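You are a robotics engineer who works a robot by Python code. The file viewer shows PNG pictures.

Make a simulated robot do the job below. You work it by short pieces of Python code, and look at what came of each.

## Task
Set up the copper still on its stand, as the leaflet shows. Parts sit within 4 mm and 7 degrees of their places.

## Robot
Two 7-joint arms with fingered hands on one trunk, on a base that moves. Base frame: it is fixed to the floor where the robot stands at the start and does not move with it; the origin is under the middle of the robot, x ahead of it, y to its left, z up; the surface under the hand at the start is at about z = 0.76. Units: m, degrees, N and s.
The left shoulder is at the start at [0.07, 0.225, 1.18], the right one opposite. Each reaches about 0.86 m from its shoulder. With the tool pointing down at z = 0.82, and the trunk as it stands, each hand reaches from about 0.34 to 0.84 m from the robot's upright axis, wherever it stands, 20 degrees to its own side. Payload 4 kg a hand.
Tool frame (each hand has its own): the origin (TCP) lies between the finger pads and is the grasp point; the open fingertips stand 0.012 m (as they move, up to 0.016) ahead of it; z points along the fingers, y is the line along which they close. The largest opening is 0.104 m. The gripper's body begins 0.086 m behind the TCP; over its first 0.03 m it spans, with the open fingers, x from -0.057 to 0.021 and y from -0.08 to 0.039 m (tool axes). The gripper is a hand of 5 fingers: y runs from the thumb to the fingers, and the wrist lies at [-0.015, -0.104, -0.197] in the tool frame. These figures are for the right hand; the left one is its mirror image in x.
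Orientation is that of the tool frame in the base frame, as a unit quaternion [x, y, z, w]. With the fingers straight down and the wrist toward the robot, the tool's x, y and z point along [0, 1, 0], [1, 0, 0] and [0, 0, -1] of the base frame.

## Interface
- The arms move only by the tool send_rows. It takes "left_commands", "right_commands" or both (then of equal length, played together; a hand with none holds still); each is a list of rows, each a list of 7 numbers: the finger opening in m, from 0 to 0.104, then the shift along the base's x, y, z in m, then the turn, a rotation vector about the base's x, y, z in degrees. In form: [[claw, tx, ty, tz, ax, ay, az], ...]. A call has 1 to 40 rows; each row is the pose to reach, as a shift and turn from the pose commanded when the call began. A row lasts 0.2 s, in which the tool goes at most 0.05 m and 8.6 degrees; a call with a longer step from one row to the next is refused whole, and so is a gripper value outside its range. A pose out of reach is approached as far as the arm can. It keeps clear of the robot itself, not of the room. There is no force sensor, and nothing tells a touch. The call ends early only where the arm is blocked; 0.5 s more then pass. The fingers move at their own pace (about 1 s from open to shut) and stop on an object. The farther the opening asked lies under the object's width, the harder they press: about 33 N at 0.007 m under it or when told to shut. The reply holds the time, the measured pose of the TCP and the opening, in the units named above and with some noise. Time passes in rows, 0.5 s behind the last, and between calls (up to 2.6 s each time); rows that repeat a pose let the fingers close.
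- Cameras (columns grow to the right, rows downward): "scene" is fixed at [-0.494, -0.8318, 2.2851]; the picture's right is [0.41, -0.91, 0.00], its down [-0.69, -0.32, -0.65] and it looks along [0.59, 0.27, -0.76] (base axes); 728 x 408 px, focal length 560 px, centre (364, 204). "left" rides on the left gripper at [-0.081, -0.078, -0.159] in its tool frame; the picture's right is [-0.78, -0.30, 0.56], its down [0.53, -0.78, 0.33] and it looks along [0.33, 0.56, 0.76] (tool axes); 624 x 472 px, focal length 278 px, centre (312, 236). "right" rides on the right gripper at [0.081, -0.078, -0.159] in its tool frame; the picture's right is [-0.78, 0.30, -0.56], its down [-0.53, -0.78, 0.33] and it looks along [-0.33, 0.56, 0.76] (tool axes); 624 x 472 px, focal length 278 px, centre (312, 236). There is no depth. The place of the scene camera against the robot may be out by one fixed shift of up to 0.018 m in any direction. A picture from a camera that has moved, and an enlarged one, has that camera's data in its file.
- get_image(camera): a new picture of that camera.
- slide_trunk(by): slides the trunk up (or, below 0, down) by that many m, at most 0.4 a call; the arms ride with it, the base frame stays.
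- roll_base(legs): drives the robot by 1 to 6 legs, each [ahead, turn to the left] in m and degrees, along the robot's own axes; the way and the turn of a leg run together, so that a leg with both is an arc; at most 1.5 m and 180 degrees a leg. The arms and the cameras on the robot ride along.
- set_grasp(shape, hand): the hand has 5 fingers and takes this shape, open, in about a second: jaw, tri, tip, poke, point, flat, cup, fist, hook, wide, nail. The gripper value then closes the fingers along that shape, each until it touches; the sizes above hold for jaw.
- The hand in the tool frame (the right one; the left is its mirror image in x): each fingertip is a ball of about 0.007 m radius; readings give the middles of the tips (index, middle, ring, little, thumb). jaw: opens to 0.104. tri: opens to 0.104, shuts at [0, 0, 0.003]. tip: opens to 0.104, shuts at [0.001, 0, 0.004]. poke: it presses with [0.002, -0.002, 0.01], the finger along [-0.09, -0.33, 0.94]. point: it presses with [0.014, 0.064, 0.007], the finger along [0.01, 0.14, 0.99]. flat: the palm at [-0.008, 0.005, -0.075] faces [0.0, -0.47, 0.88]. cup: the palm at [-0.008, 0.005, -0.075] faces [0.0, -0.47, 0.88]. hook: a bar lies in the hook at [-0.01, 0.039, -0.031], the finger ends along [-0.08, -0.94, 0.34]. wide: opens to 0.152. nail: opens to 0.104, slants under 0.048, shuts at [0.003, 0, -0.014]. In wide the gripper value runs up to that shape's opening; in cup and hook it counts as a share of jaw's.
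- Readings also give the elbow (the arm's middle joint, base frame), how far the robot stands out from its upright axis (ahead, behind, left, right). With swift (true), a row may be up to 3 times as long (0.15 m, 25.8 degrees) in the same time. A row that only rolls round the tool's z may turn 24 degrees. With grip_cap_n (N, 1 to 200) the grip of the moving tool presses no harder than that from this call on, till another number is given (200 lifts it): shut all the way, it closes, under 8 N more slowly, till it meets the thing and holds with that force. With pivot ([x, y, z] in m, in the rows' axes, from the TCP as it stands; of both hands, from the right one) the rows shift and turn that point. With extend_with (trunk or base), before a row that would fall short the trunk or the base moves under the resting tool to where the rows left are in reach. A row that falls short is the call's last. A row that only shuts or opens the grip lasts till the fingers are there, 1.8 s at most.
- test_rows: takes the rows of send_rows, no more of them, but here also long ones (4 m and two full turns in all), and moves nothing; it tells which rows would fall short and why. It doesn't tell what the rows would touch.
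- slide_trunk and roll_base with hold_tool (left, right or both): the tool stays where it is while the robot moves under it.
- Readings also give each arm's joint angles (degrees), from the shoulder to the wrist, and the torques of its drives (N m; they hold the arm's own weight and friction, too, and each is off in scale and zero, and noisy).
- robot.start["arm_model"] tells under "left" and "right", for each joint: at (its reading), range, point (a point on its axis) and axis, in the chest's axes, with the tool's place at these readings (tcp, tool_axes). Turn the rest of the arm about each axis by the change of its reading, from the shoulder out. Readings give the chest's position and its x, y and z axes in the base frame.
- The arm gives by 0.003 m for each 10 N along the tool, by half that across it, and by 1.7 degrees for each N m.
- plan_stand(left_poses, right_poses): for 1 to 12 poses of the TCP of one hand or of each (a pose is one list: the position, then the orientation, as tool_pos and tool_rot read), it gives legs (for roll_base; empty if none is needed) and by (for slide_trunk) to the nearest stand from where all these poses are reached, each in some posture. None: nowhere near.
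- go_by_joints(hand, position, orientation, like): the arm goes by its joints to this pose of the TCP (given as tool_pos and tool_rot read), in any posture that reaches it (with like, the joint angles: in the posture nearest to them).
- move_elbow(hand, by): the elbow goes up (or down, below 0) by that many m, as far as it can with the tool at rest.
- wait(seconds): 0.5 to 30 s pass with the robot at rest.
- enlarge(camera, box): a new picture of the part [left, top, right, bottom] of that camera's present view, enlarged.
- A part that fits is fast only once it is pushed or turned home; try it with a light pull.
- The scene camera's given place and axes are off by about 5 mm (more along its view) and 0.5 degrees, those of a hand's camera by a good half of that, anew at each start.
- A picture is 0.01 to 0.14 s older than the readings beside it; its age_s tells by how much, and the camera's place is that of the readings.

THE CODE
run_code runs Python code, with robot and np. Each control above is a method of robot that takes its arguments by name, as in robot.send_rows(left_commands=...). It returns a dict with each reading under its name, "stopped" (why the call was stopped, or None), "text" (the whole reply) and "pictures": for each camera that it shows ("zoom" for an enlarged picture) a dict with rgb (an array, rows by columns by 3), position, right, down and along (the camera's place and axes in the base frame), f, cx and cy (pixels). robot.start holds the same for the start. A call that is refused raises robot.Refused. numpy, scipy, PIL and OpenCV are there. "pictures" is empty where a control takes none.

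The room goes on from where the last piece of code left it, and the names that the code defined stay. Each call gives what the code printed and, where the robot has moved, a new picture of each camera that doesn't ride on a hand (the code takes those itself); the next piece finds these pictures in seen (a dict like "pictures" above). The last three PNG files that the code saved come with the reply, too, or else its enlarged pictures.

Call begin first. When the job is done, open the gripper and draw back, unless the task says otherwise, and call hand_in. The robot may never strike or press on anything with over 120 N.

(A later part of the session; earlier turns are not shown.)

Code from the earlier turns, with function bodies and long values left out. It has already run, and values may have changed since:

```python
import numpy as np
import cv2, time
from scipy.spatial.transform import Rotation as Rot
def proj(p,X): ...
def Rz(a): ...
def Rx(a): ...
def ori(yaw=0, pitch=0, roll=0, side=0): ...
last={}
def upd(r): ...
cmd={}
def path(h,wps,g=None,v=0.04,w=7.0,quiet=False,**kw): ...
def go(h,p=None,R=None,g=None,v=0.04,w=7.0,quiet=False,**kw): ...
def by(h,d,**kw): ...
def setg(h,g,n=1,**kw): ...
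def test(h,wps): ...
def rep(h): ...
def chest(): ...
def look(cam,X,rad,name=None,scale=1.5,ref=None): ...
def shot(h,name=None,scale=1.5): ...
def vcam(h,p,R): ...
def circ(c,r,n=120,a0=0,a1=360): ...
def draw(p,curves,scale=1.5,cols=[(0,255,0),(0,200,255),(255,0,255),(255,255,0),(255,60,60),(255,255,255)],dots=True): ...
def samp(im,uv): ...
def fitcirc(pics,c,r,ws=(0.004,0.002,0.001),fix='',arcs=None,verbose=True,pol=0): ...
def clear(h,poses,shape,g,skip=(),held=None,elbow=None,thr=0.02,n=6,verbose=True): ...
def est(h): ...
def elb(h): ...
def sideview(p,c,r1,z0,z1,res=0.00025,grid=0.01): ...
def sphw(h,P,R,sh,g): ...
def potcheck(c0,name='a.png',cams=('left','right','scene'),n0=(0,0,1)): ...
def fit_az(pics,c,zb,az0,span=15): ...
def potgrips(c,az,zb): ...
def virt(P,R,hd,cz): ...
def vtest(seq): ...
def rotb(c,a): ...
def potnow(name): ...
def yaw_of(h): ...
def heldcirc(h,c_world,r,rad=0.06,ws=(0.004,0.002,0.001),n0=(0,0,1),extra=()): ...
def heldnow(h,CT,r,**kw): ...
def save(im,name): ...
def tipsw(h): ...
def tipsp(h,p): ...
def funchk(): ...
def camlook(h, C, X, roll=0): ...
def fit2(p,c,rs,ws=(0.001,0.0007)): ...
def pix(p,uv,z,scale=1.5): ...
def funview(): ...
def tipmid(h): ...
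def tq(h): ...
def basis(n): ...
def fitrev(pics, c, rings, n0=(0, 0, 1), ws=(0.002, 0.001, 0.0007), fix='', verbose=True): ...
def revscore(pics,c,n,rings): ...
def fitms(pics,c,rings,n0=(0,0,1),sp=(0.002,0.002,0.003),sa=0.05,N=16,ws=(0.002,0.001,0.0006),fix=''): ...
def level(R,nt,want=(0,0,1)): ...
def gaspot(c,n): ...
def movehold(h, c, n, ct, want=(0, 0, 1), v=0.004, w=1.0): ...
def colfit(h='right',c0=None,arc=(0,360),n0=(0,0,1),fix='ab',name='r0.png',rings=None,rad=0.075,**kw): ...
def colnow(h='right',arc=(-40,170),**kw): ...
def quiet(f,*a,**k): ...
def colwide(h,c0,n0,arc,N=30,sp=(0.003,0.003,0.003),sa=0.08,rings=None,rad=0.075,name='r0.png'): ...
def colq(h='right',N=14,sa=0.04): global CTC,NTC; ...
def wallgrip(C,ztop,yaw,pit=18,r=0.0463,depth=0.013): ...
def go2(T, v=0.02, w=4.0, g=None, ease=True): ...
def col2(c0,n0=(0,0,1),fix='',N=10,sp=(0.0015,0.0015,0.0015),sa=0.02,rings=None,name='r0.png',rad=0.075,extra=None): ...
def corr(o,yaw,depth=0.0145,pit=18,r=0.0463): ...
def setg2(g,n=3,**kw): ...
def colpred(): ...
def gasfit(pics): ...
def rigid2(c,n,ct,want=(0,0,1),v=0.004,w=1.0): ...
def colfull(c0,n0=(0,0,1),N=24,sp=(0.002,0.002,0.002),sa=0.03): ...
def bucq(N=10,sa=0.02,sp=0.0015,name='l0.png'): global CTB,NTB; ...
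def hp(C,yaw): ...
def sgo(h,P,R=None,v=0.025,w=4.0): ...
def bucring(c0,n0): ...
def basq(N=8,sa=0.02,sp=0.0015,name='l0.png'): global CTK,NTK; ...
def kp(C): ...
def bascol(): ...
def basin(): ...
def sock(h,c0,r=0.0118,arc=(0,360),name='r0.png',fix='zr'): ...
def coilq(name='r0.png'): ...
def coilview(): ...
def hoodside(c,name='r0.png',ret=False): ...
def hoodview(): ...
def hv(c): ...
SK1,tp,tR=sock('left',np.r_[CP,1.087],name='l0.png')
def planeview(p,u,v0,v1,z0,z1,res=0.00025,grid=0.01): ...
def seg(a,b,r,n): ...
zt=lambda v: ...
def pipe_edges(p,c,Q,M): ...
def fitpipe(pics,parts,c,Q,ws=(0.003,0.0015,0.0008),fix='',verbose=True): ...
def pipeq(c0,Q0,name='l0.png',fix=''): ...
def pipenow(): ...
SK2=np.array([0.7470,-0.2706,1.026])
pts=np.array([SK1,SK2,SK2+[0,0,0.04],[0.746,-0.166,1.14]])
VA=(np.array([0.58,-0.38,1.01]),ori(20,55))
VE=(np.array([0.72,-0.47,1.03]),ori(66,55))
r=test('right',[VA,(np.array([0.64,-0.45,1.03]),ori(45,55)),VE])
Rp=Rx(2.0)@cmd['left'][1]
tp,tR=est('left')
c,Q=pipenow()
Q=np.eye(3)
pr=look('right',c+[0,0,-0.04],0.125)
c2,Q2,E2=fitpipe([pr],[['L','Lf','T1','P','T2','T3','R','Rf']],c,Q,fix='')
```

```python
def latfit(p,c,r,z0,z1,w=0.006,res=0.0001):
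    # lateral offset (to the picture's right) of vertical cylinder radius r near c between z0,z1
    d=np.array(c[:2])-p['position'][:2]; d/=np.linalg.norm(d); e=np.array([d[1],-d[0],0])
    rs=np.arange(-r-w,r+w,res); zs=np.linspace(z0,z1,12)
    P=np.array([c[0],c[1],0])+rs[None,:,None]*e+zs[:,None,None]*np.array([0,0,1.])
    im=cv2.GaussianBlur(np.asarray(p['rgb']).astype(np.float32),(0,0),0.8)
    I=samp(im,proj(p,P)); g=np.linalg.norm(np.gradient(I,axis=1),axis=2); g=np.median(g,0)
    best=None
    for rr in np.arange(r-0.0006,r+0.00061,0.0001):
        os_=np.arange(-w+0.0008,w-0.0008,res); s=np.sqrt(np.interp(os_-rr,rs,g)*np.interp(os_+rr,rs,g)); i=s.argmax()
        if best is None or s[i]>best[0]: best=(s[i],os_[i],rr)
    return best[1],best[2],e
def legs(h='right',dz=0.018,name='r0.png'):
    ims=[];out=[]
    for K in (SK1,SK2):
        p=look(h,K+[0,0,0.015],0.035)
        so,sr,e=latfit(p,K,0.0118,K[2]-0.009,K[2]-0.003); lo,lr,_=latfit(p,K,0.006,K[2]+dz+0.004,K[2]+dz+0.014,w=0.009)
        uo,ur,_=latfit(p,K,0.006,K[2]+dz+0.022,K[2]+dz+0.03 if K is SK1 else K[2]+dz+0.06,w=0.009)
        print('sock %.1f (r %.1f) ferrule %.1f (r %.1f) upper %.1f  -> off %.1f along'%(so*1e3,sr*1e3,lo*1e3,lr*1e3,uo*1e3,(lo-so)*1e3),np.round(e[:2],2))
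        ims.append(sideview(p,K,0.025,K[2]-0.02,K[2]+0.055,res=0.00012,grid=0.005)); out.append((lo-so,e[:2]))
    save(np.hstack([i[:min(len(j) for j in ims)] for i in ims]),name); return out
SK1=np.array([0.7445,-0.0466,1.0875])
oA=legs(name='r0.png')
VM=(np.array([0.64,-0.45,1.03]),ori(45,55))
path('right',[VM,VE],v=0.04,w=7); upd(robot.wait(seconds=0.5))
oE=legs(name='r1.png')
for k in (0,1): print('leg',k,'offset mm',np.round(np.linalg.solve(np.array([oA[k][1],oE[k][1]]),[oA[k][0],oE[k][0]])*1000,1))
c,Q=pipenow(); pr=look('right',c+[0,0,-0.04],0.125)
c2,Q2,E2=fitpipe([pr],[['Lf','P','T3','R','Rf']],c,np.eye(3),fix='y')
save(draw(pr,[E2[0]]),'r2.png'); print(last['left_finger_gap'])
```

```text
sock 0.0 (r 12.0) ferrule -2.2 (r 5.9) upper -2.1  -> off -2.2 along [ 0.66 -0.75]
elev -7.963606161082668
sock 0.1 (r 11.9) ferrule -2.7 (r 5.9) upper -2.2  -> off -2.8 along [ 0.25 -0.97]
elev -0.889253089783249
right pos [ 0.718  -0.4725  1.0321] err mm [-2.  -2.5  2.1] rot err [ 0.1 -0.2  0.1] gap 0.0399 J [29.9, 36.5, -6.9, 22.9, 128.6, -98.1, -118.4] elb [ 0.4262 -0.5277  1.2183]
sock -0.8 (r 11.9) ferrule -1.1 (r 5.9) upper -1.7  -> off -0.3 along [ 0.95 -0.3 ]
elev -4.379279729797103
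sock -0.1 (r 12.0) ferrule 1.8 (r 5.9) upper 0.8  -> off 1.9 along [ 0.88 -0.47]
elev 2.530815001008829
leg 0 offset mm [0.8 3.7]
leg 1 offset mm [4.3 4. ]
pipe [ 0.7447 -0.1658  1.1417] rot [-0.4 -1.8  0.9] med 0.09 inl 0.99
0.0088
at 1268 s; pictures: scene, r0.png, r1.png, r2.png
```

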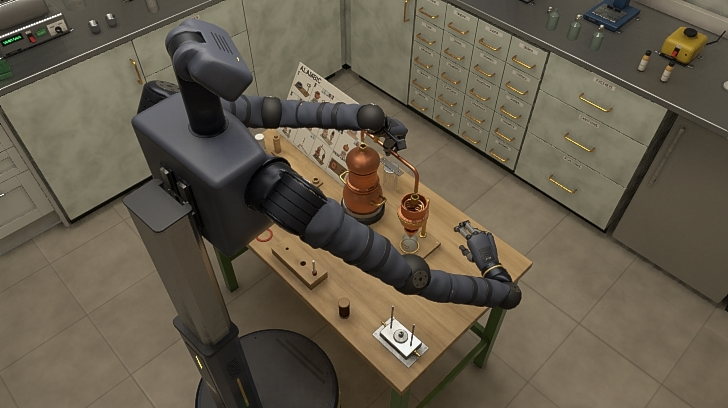

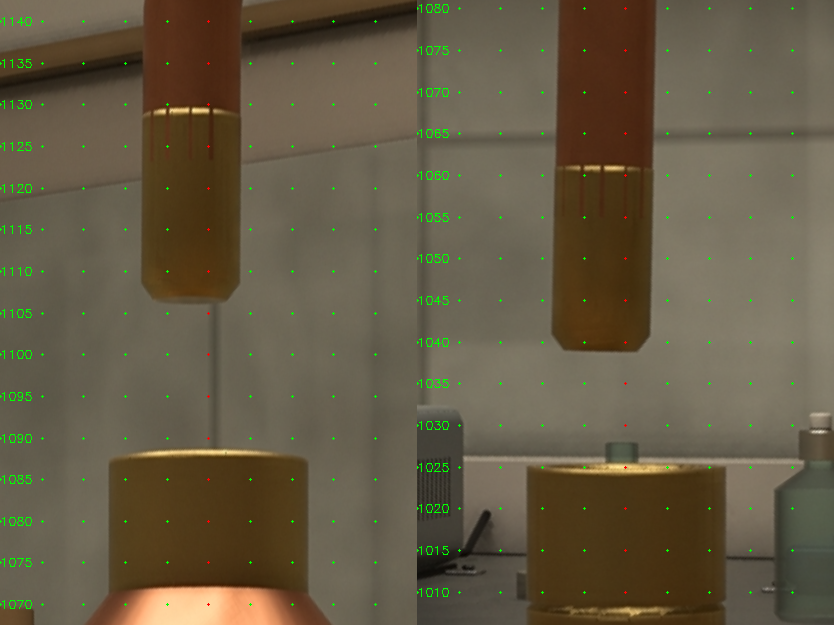

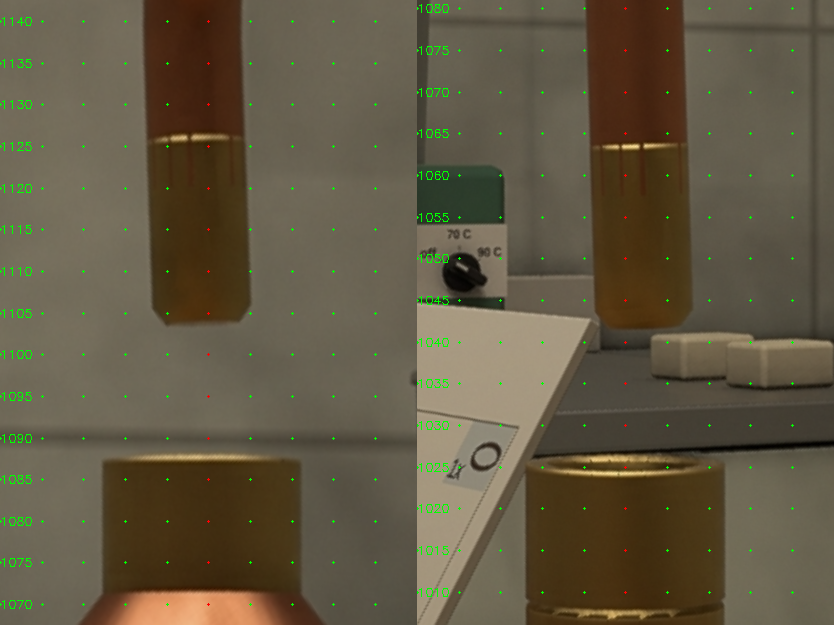

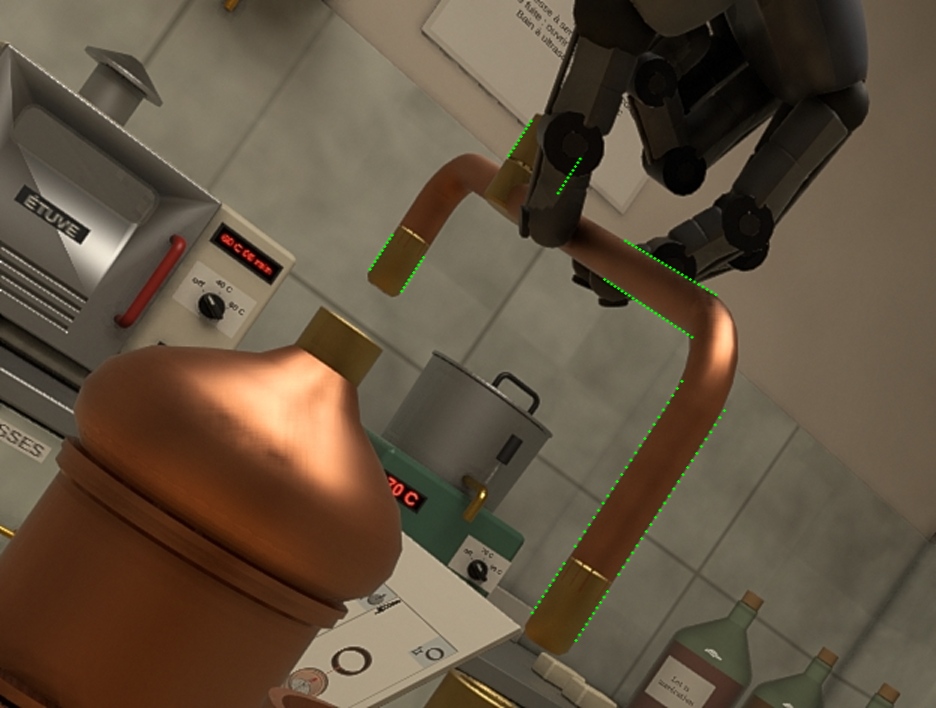

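```python
for i in range(5):
    upd(robot.wait(seconds=0.5))
    c,Q=pipenow(); pr=look('right',c+[0,0,-0.04],0.125)
    c2,Q2,E2=fitpipe([pr],[['Lf','L','T3','R','Rf']],c,np.eye(3),fix='y')
    print('   ',c,np.round(np.degrees(Rot.from_matrix(est('left')[1]@Rp.T).as_rotvec()),2),last['left_finger_gap'],chest()[0])
oE=legs(name='r1.png')
```

```text
pipe [ 0.7443 -0.166   1.1418] rot [-0.4 -2.   0.8] med 0.09 inl 0.99
    [ 0.7449 -0.166   1.142 ] [-0.28 -0.07 -0.04] 0.0088 [ 0.1785 -0.1248  1.4408]
pipe [ 0.7442 -0.166   1.1419] rot [-0.3 -2.   0.9] med 0.09 inl 0.99
    [ 0.7448 -0.166   1.1421] [-0.26 -0.16 -0.05] 0.0088 [ 0.1783 -0.1248  1.4408]
pipe [ 0.7441 -0.166   1.1418] rot [-0.4 -1.7 -0.6] med 0.10 inl 0.99
    [ 0.7447 -0.166   1.1421] [-0.26 -0.16 -0.05] 0.008 [ 0.1782 -0.1249  1.4408]
pipe [ 0.7441 -0.166   1.1417] rot [-0.4 -1.7 -0.6] med 0.10 inl 0.99
    [ 0.7447 -0.166   1.1421] [-0.26 -0.16 -0.05] 0.008 [ 0.1782 -0.1248  1.4408]
pipe [ 0.7441 -0.166   1.1417] rot [-0.4 -1.7 -0.7] med 0.09 inl 0.99
    [ 0.7447 -0.166   1.1421] [-0.26 -0.16 -0.05] 0.008 [ 0.1782 -0.1249  1.4408]
sock -0.8 (r 11.9) ferrule 1.4 (r 5.9) upper 0.9  -> off 2.2 along [ 0.95 -0.3 ]
elev -4.37391413591701
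sock 0.0 (r 12.0) ferrule -1.2 (r 5.9) upper -2.0  -> off -1.2 along [ 0.88 -0.47]
elev 2.5373806458836667
at 1271 s; pictures: scene, r1.png
```

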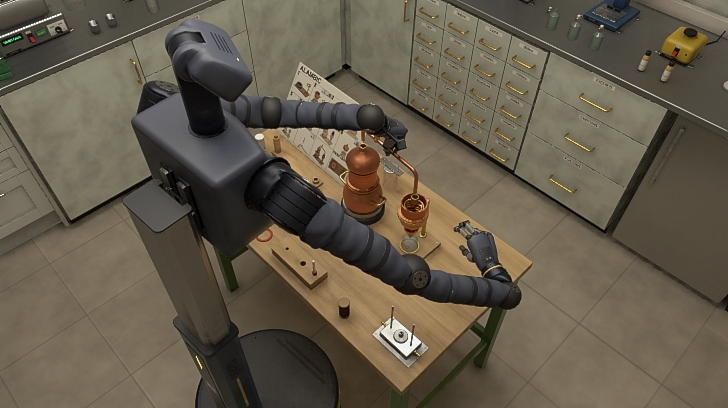

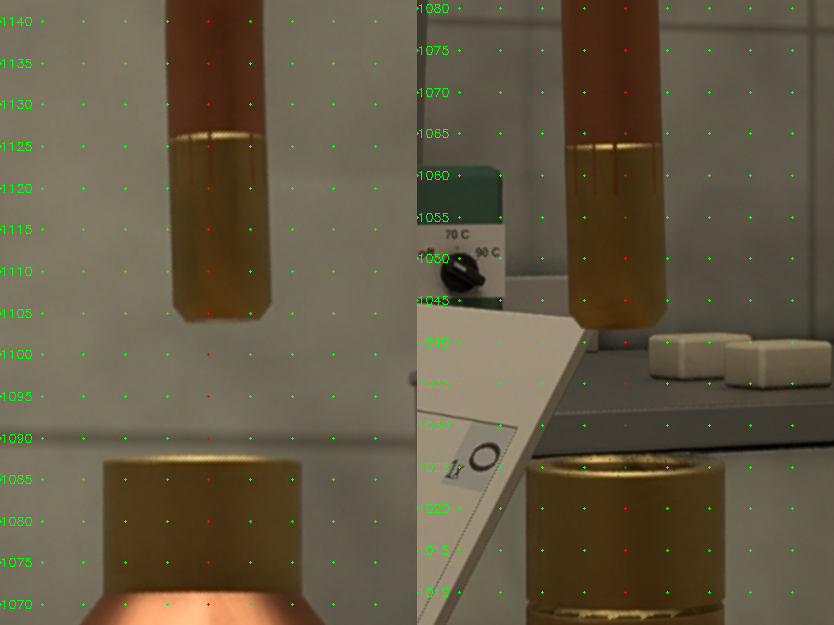

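```python
by('left',(-0.0015,-0.002,-0.011),v=0.003,quiet=True); upd(robot.wait(seconds=0.5))
oE=legs(dz=0.005,name='r1.png')
p1=look('left',SK1+[0,0,0.008],0.025); p2=look('left',SK2+[0,0,0.008],0.025)
a=draw(p1,[circ(SK1,0.0118,24)]); b=draw(p2,[circ(SK2,0.0118,24)])
save(a,'l0.png'); save(b,'l1.png'); print(last['left_finger_gap'],tq('left'))
```

```text
sock -0.8 (r 11.9) ferrule -5.7 (r 6.0) upper -5.9  -> off -4.9 along [ 0.95 -0.3 ]
elev -4.37954823983243
sock 0.0 (r 11.9) ferrule 0.9 (r 5.9) upper 0.6  -> off 0.9 along [ 0.88 -0.47]
elev 2.53054360668741
0.0097 [16.9  -3.44  5.23  3.92 -0.88  0.28 -0.02]
at 1273 s; pictures: scene, r1.png, l0.png, l1.png
```

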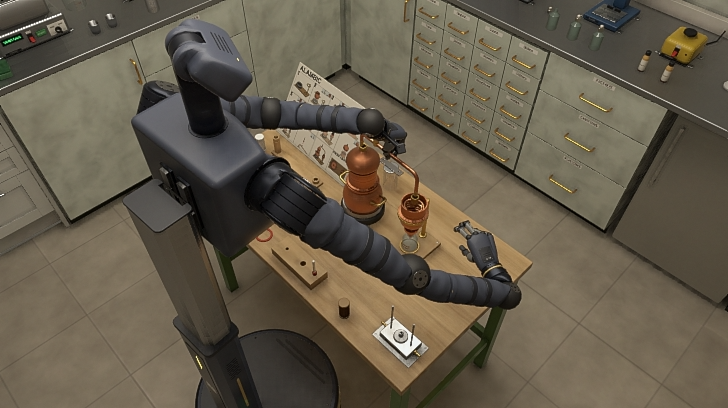

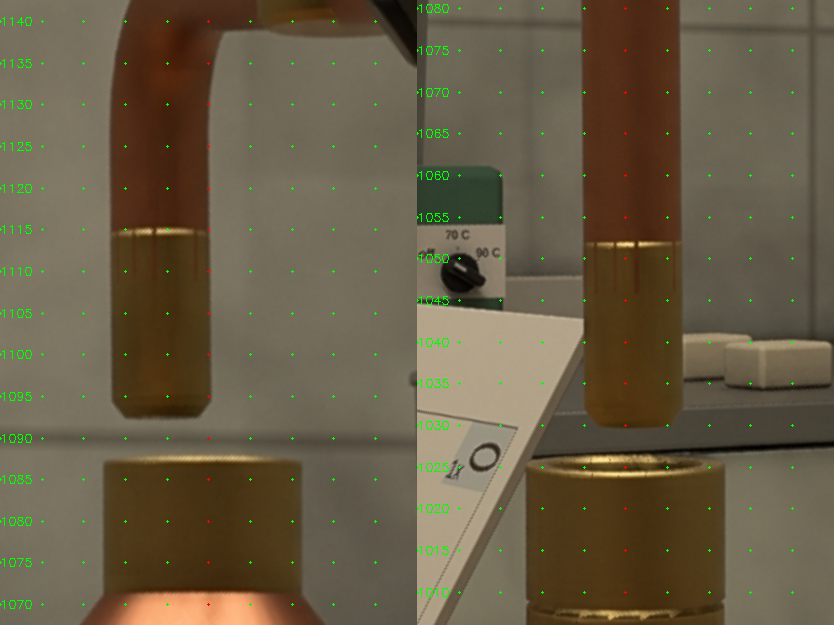

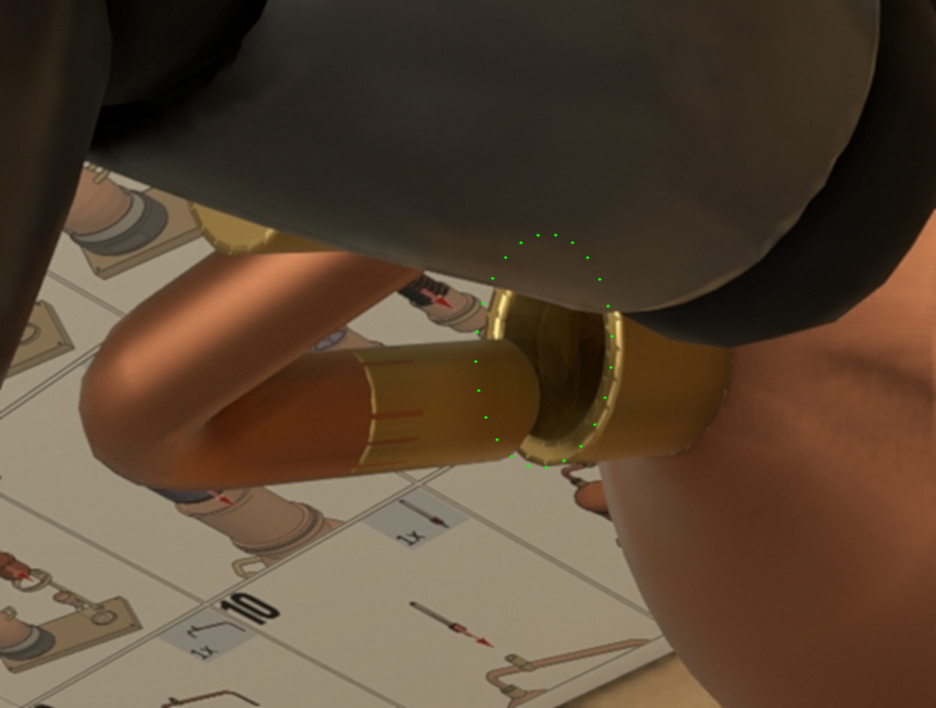

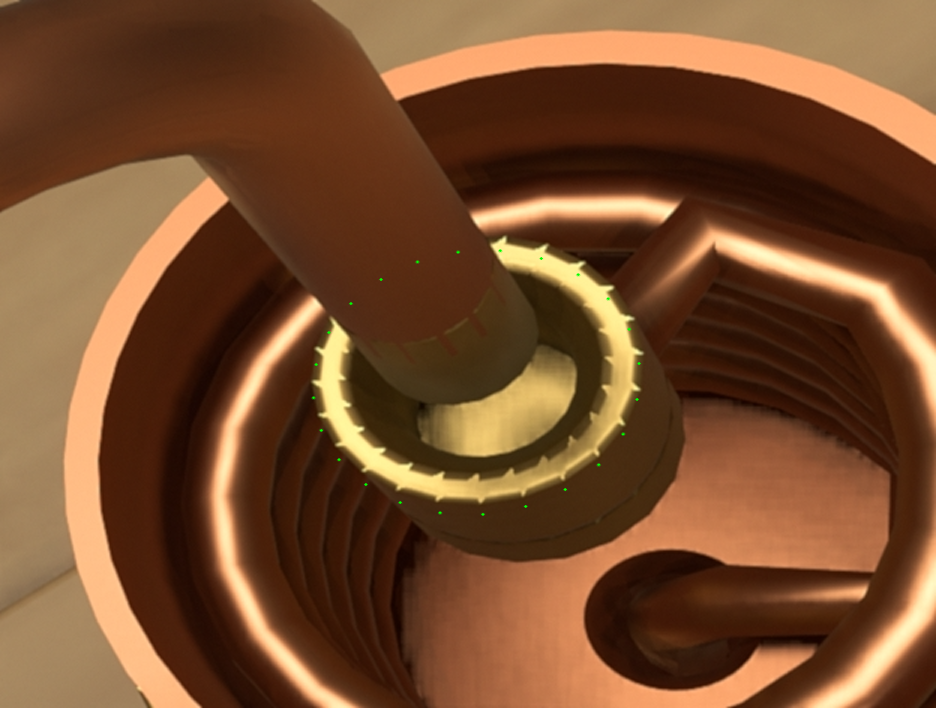

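```python
def corr(o,gain=1.0):
    a=o[0][0]/0.95; b=o[1][0]/0.88
    du=-(a*0.1042+b*0.1206)/0.2248*gain; yaw=np.degrees((a-b)/0.2248)*gain
    print('corr du %.1f yaw %.2f'%(du*1e3,yaw))
    go('left',cmd['left'][0]+[du,0,0],Rz(yaw)@cmd['left'][1],v=0.003,w=1.0,quiet=True)
done=False
for it in range(5):
    o=legs(dz=0.005,name='r1.png'); print('gap',last['left_finger_gap'])
    if abs(o[0][0])<0.0018 and abs(o[1][0])<0.0018:
        by('left',(0,0,-0.009),v=0.003,quiet=True); done=True; break
    corr(o,0.8)
print(done)
if done: o=legs(dz=-0.002,name='r1.png'); print(last['left_finger_gap'],tq('left'))
p1=look('left',SK1+[0,0,0.008],0.025); p2=look('left',SK2+[0,0,0.008],0.025)
save(draw(p1,[circ(SK1,0.0118,24)]),'l0.png'); save(draw(p2,[circ(SK2,0.0118,24)]),'l1.png')
```

```text
sock -0.8 (r 11.9) ferrule -5.7 (r 5.9) upper -5.9  -> off -4.9 along [ 0.95 -0.3 ]
elev -4.37954823983243
sock 0.0 (r 12.0) ferrule 0.9 (r 5.9) upper 0.6  -> off 0.9 along [ 0.88 -0.47]
elev 2.53054360668741
gap 0.0097
corr du 1.5 yaw -1.26
sock -0.7 (r 11.9) ferrule -2.3 (r 6.0) upper -2.5  -> off -1.6 along [ 0.95 -0.3 ]
elev -4.37436885057877
sock 0.0 (r 12.0) ferrule 0.9 (r 5.9) upper 0.7  -> off 0.9 along [ 0.88 -0.47]
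elev 2.537910722891717
gap 0.0097
True
sock -0.7 (r 11.9) ferrule -0.9 (r 5.9) upper -1.1  -> off -0.2 along [ 0.95 -0.3 ]
elev -4.3697831567250205
sock 0.0 (r 11.9) ferrule -0.0 (r 5.8) upper -0.1  -> off -0.0 along [ 0.88 -0.47]
elev 2.5456917991445125
0.0098 [16.36 -3.57  5.59  4.39 -0.93  0.34  0.08]
at 1274 s; pictures: scene, r1.png, l0.png, l1.png
```

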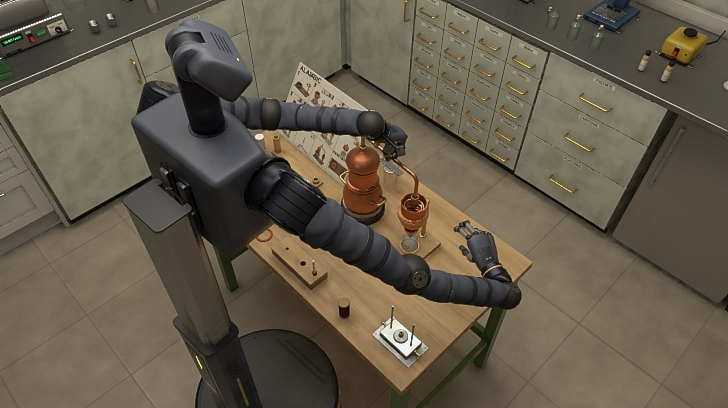

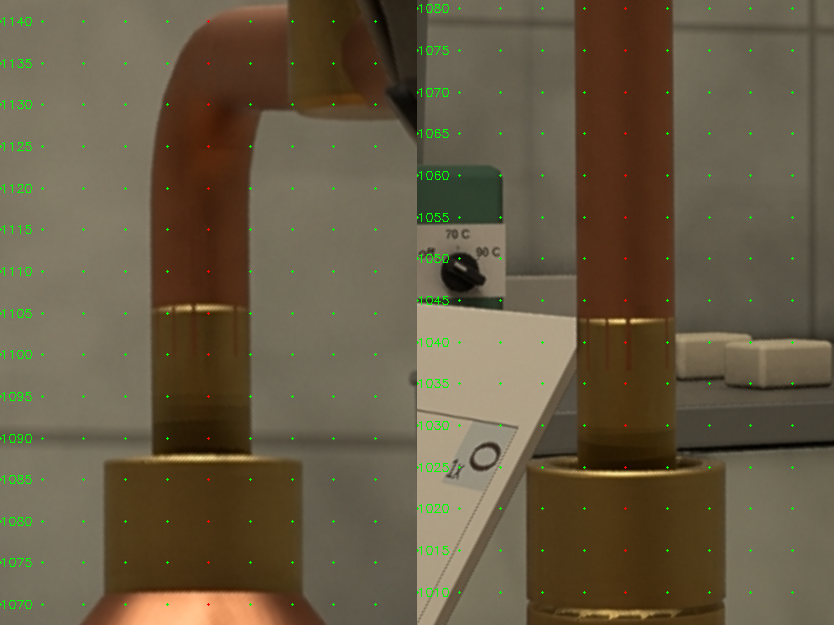

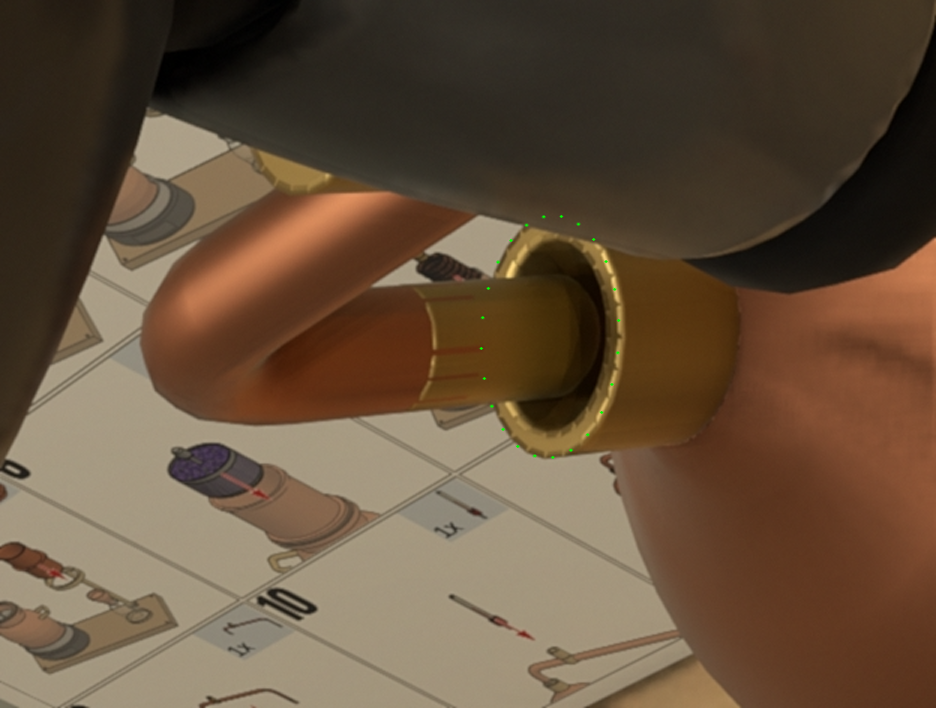

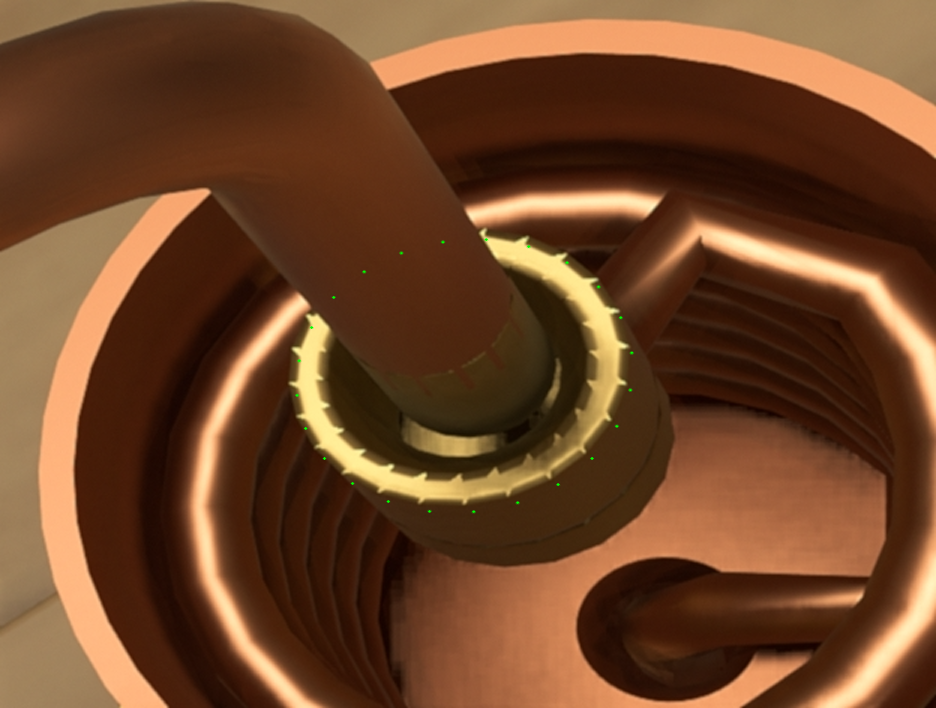

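```python
def ftop(p,K,z0,z1,off=0.0):
    d=K[:2]-p['position'][:2]; d/=np.linalg.norm(d); e=np.array([d[1],-d[0],0])
    zs=np.arange(z0,z1,0.0001); rs=np.linspace(-0.003,0.003,9)+off
    P=np.array([K[0]-d[0]*0.0055,K[1]-d[1]*0.0055,0])+rs[None,:,None]*e+zs[:,None,None]*np.array([0,0,1.])
    I=samp(np.asarray(p['rgb']).astype(np.float32),proj(p,P)).mean(1); q=I[:,1]/(I[:,0]+1); 
    from scipy.ndimage import gaussian_filter1d as gf
    return zs[np.argmin(np.gradient(gf(q,4)))]
def seat(name='r1.png'):
    ims=[];out=[]
    for K in (SK1,SK2):
        p=look('right',K+[0,0,0.005],0.025); out.append(ftop(p,K,K[2]+0.001,K[2]+0.025)-K[2])
        ims.append(sideview(p,K,0.025,K[2]-0.03,K[2]+0.03,res=0.00012,grid=0.005))
    save(np.hstack([i[:min(len(j) for j in ims)] for i in ims]),name); print('ferrule shows',np.round(np.array(out)*1000,1),'tcp',est('left')[0],'gap',last['left_finger_gap'],tq('left')); return out
s0=seat()
for dz in (0.004,0.004,0.003):
    by('left',(0,0,-dz),v=0.002,quiet=True); s=seat()
    if max(np.array(s)-np.array(s0))>-dz*0.5: print('stopped going'); break
    s0=s
```

```text
elev -2.6613445416810535
elev 5.182889823141221
ferrule shows [18.2 17.2] tcp [ 0.7461 -0.1661  1.1229] gap 0.0098 [16.36 -3.57  5.59  4.39 -0.93  0.34  0.08]
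elev -2.6612195463106465
elev 5.182342540570458
ferrule shows [16.4 14.2] tcp [ 0.7454 -0.1665  1.1201] gap 0.0098 [16.01 -2.47  5.14  3.69 -1.02  0.2   0.03]
stopped going
at 1275 s; pictures: scene, r1.png
```

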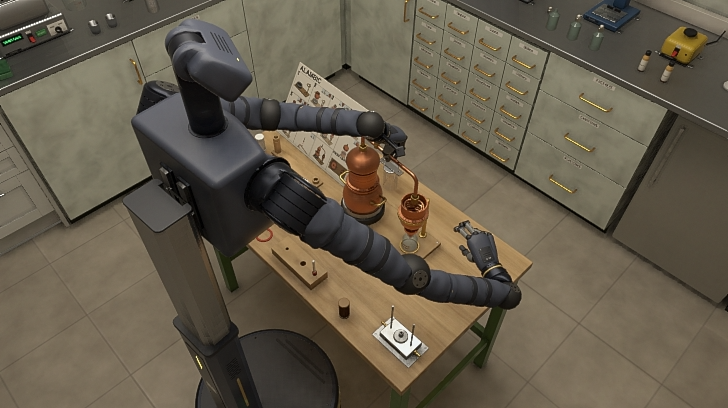

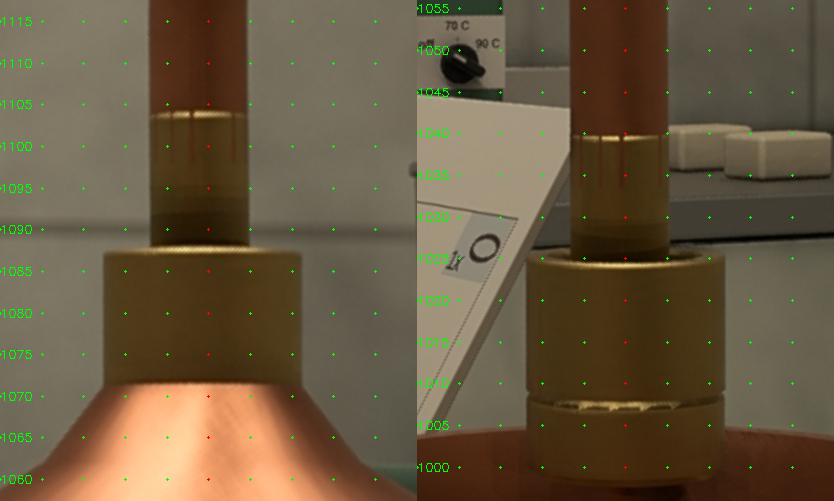

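```python
upd(robot.wait(seconds=0.5)); s=seat()
by('left',(0,0,-0.004),v=0.002,quiet=True); upd(robot.wait(seconds=0.5)); s=seat()
p1=look('left',SK1+[0,0,0.008],0.025); p2=look('left',SK2+[0,0,0.008],0.025)
save(draw(p1,[circ(SK1,0.0118,24)]),'l0.png'); save(draw(p2,[circ(SK2,0.0118,24)]),'l1.png')
```

```text
elev -2.670534567539114
elev 5.165873596939801
ferrule shows [16.4 13.7] tcp [ 0.7455 -0.1665  1.1201] gap 0.0098 [16.57 -2.98  5.62  3.42 -0.81  0.16  0.01]
elev -2.6656393911847225
elev 5.173390131895213
ferrule shows [11.4  9.6] tcp [ 0.7451 -0.1661  1.1152] gap 0.0097 [16.72 -3.38  4.9   4.22 -0.83  0.41  0.07]
at 1277 s; pictures: scene, r1.png, l0.png, l1.png
```

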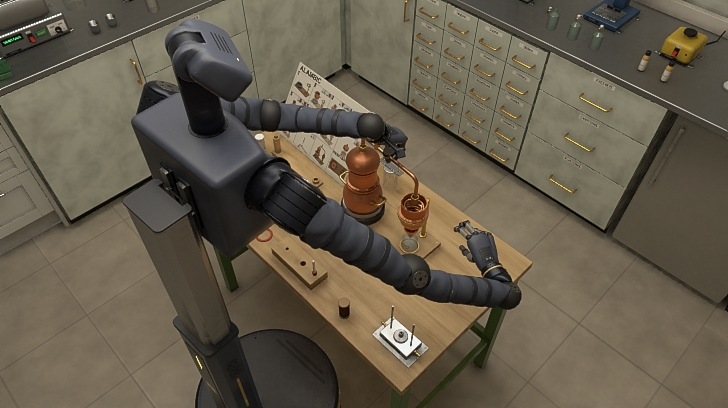

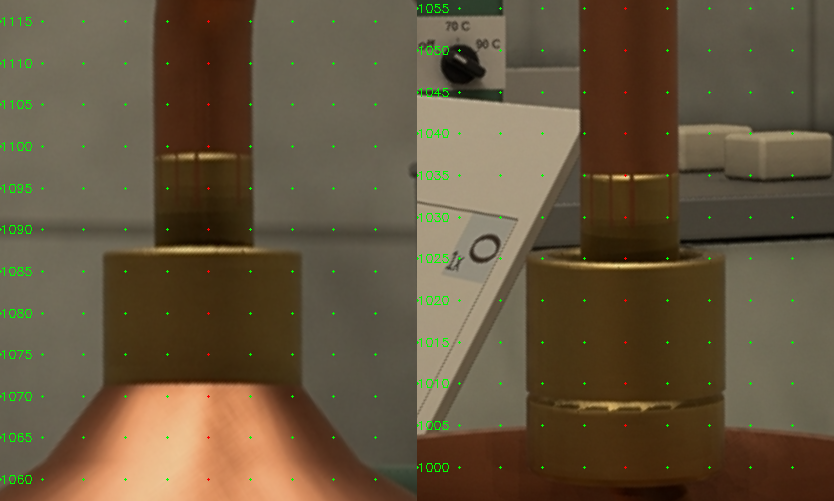

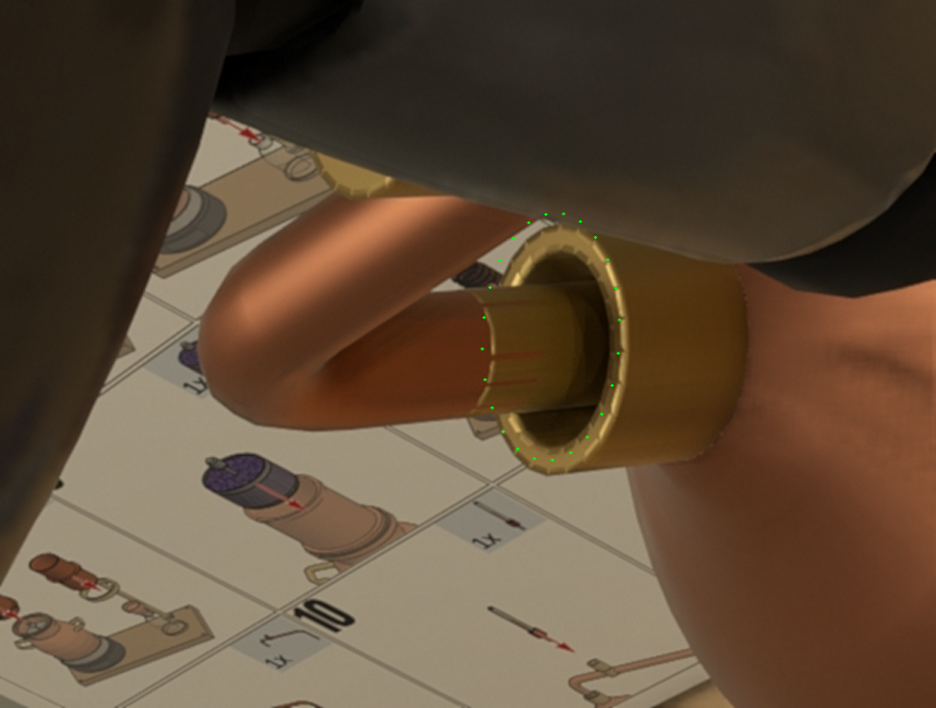

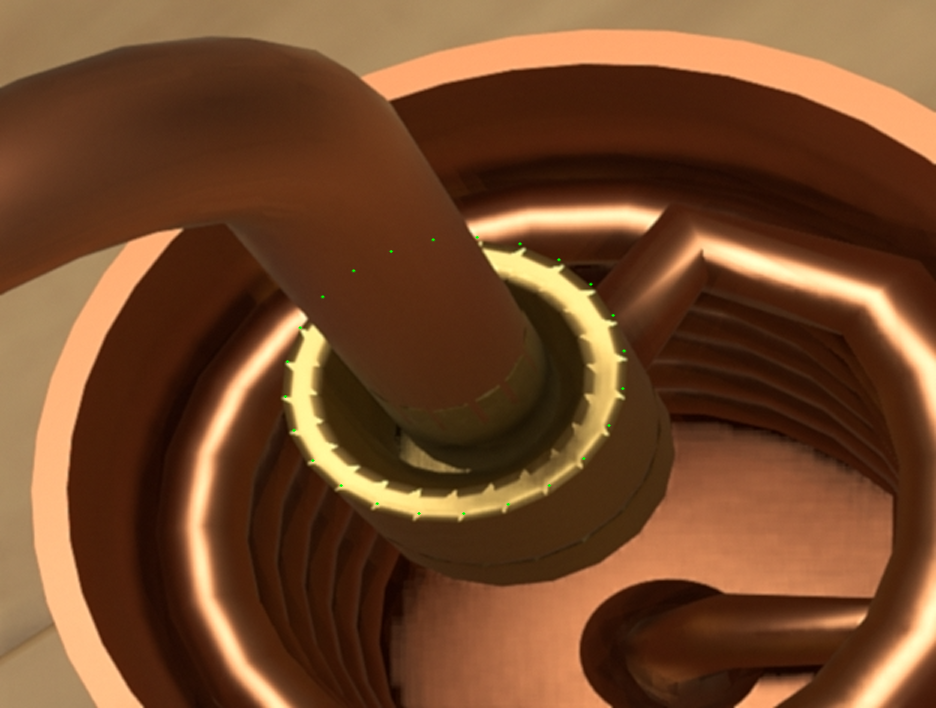

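```python
for dz in (0.0025,0.0025,0.0015):
    by('left',(0,0,-dz),v=0.0015,quiet=True); upd(robot.wait(seconds=0.5)); s0=s; s=seat()
    if min(np.array(s)-np.array(s0))>-dz*0.3: print('stopped going'); break
```

```text
elev -2.6657884922682156
elev 5.173876107067654
ferrule shows [11.8  6.6] tcp [ 0.7462 -0.1667  1.1151] gap 0.0103 [16.13 -3.94  5.27  4.35 -0.91  0.36  0.06]
elev -2.6568955922104016
elev 5.188375213343023
ferrule shows [6.5 5.9] tcp [ 0.7456 -0.1668  1.1109] gap 0.0103 [15.84 -3.92  4.57  4.12 -0.58  0.47  0.06]
elev -2.650425782899413
elev 5.19828961812291
ferrule shows [6.4 5.8] tcp [ 0.7458 -0.1664  1.1096] gap 0.0104 [15.54 -3.21  4.65  3.67 -0.5   0.34  0.04]
stopped going
at 1280 s; pictures: scene, r1.png
```

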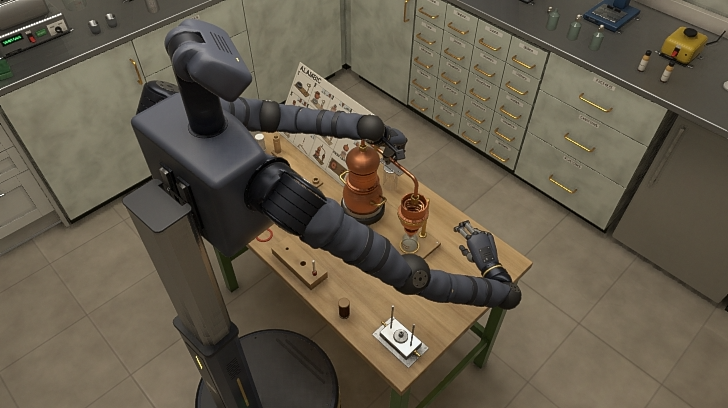

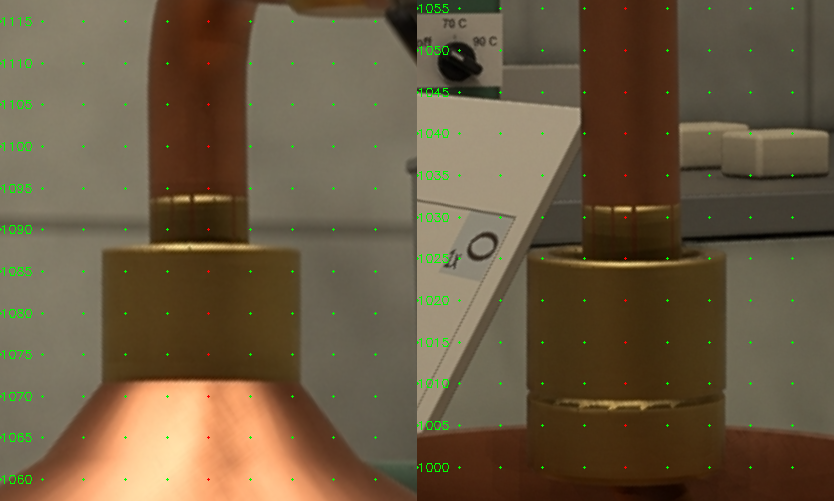

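```python
def pipechk(parts=('L','T3','R'),name='r2.png',fix='y'):
    c=np.array([0.7457,-0.1668,1.109]); pr=look('right',c+[0,0,-0.02],0.11)
    c2,Q2,E2=fitpipe([pr],[list(parts)],c,Rz(0.6),fix=fix); save(draw(pr,[E2[0]]),name); return c2,Q2
pipechk()
by('left',(0,0,0.0007),v=0.001,quiet=True)
for g in (0.010,0.014,0.019,0.028,0.045):
    setg('left',g,n=2,quiet=True); print(g,last['left_finger_gap']); pipechk()
s=seat()
```

```text
pipe [ 0.7446 -0.1668  1.1099] rot [-0.5 -0.9  0.7] med 0.08 inl 1.00
0.01 0.0093
pipe [ 0.7449 -0.1668  1.11  ] rot [-0.5 -0.8  0.7] med 0.08 inl 0.99
0.014 0.0152
pipe [ 0.7463 -0.1668  1.1099] rot [-0.5  0.4  1.1] med 0.08 inl 0.99
0.019 0.0177
pipe [ 0.7454 -0.1668  1.1097] rot [-0.6  0.1  1.1] med 0.08 inl 1.00
0.028 0.0274
pipe [ 0.7454 -0.1668  1.1098] rot [-0.5  0.1  1.1] med 0.08 inl 1.00
0.045 0.0425
pipe [ 0.745  -0.1668  1.1095] rot [-0.4  0.1  1.2] med 0.08 inl 0.99
elev -2.6543049716808502
elev 5.189525797956516
ferrule shows [6.  5.6] tcp [ 0.747  -0.1679  1.1095] gap 0.0425 [15.37 -2.97  5.34  4.12 -0.79  0.27 -0.01]
at 1285 s; pictures: scene, r2.png, r1.png
```

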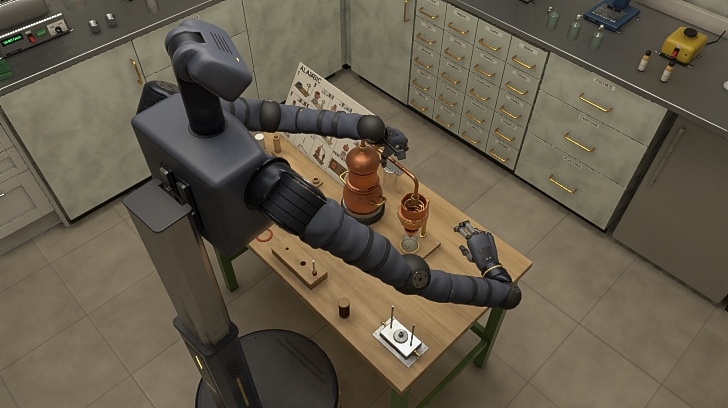

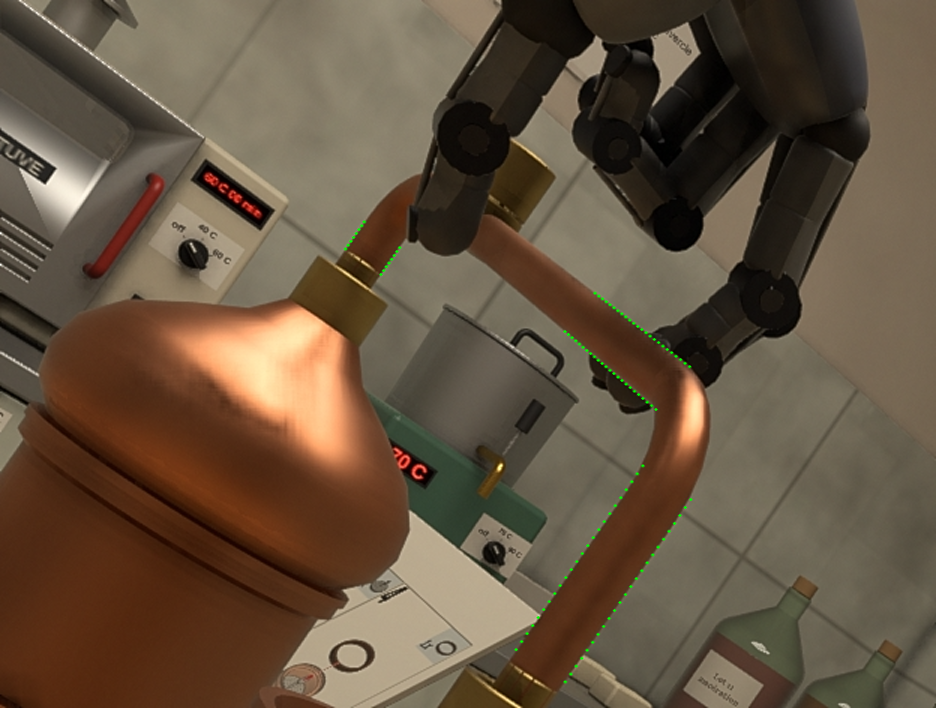

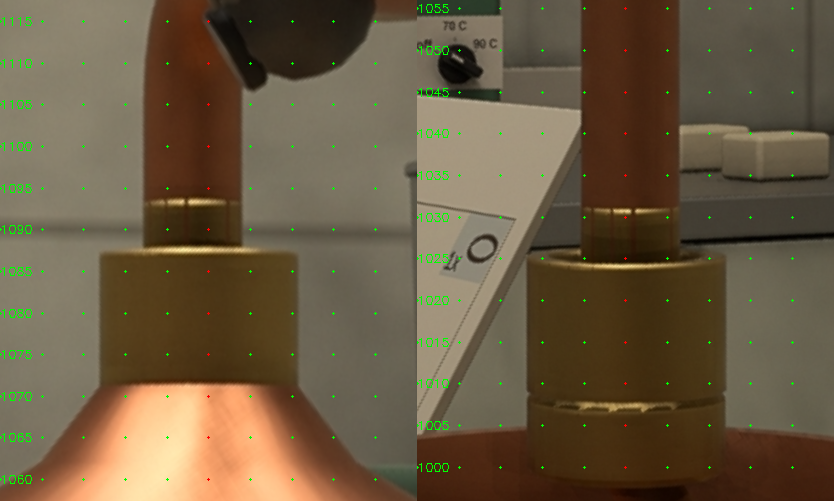

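```python
o=by('left',(0,0,0.06),v=0.012)
r=test('left',[(np.array([0.72,-0.02,1.20]),ori(0,15,0,0))])
PT=np.array([0.7445,-0.1063,1.143])
p=look('left',PT,0.04,'l0.png')
pipechk(parts=('L','P','T1','T2','Tm','T3','R'))
```

```text
left pos [ 0.7461 -0.1676  1.1705] err mm [0.1 0.4 1.3] rot err [-0.4 -0.2  0.2] gap 0.0426 J [61.4, -1.3, -68.2, 83.5, 19.7, -97.9, 58.6] elb [0.5254 0.098  1.2907]
every row is in reach
left fingertips at the last pose, as now bent (base frame): [[0.687, -0.298, 1.204], [0.694, -0.281, 1.204], [0.653, -0.248, 1.253], [0.654, -0.235, 1.258], [0.637, -0.269, 1.19]]
pipe [ 0.745  -0.1668  1.1096] rot [-0.5  0.1  1.2] med 0.09 inl 0.97
at 1287 s; pictures: scene, l0.png, r2.png
```

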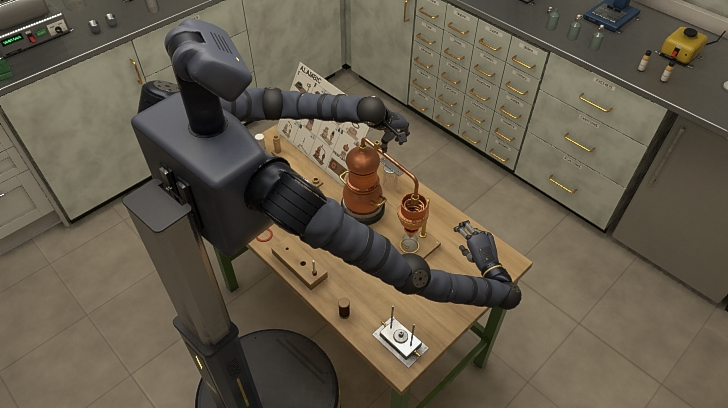

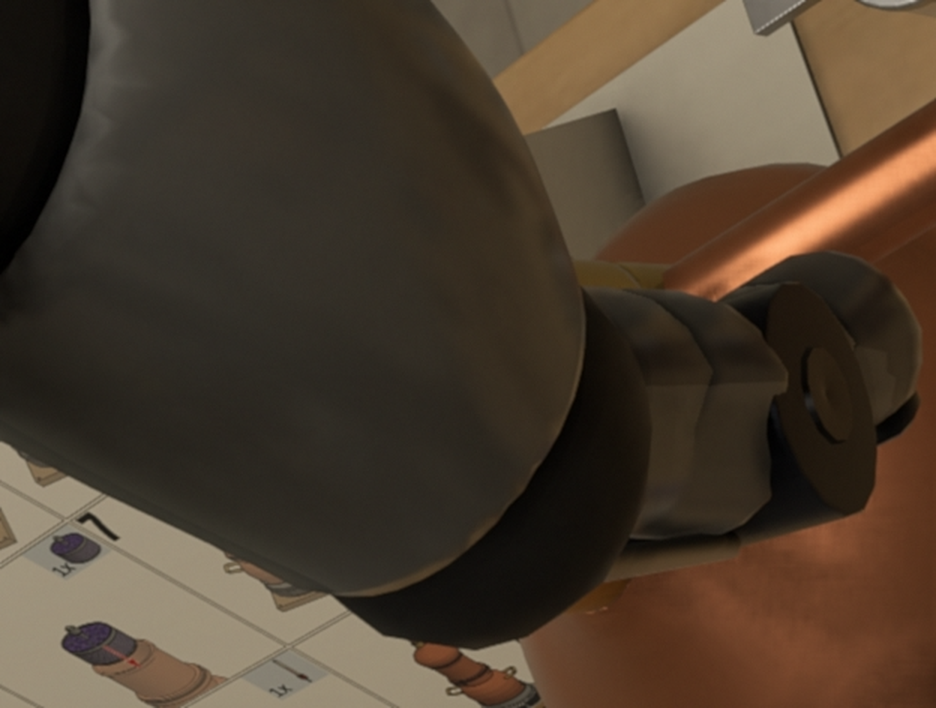

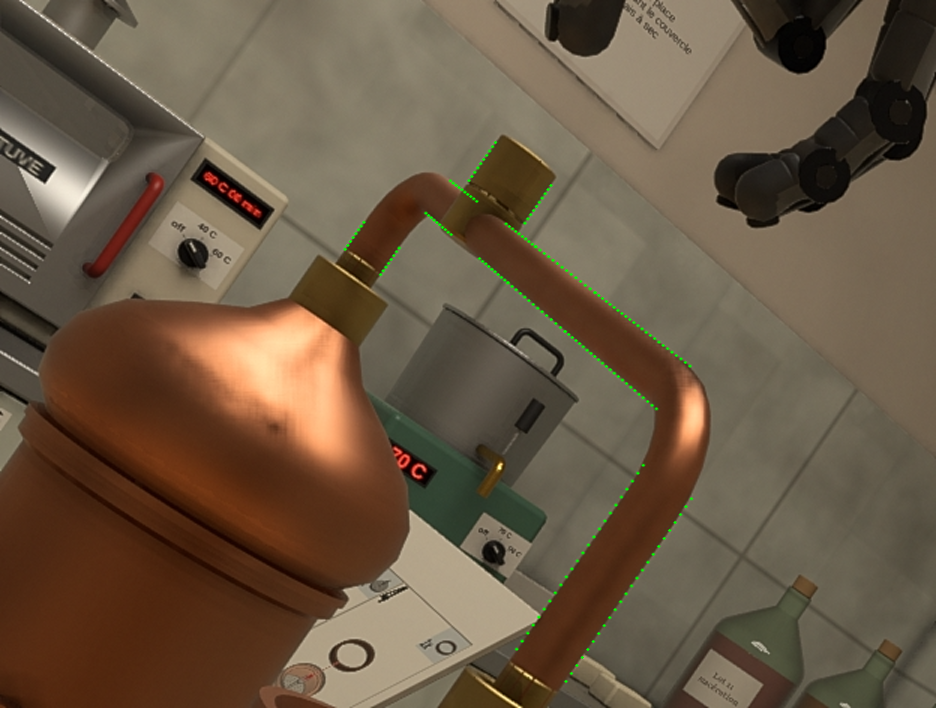

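```python
path('left',[(np.array([0.745,-0.167,1.205]),None),(np.array([0.74,-0.02,1.205]),ori(0,15,0,0))],v=0.025,w=4)
upd(robot.wait(seconds=0.5))
p=look('left',PT,0.03)
x=fitcirc([p],PT,0.009,ws=(0.002,0.001,0.0007),fix='zr'); print(x)
save(draw(p,[circ(x[:3],x[3],30),circ(x[:3],0.0055,20)]),'l0.png')
pr=look('right',PT,0.03); save(sideview(pr,PT,0.025,1.10,1.16,res=0.0001,grid=0.005),'r0.png'); print(latfit(pr,PT,0.009,1.13,1.138))
shot('left','l1.png');
```

```text
left pos [ 0.7385 -0.0213  1.2068] err mm [-1.5 -1.3  1.8] rot err [-0.1 -0.1 -0.2] gap 0.0426 J [53.2, 29.3, -61.0, 115.5, 16.1, -87.1, 61.8] elb [0.465  0.2681 1.2681]
circle [ 0.7433 -0.1066  1.143 ] r 0.0090 med|e| 0.22 inl 0.87
[ 0.7433 -0.1066  1.143   0.009 ]
elev -7.5050622781204295
(np.float64(-0.0004999999999999874), np.float64(0.008899999999999996), array([ 0.9424, -0.3345,  0.    ]))
at 1289 s; pictures: scene, l0.png, r0.png, l1.png
```

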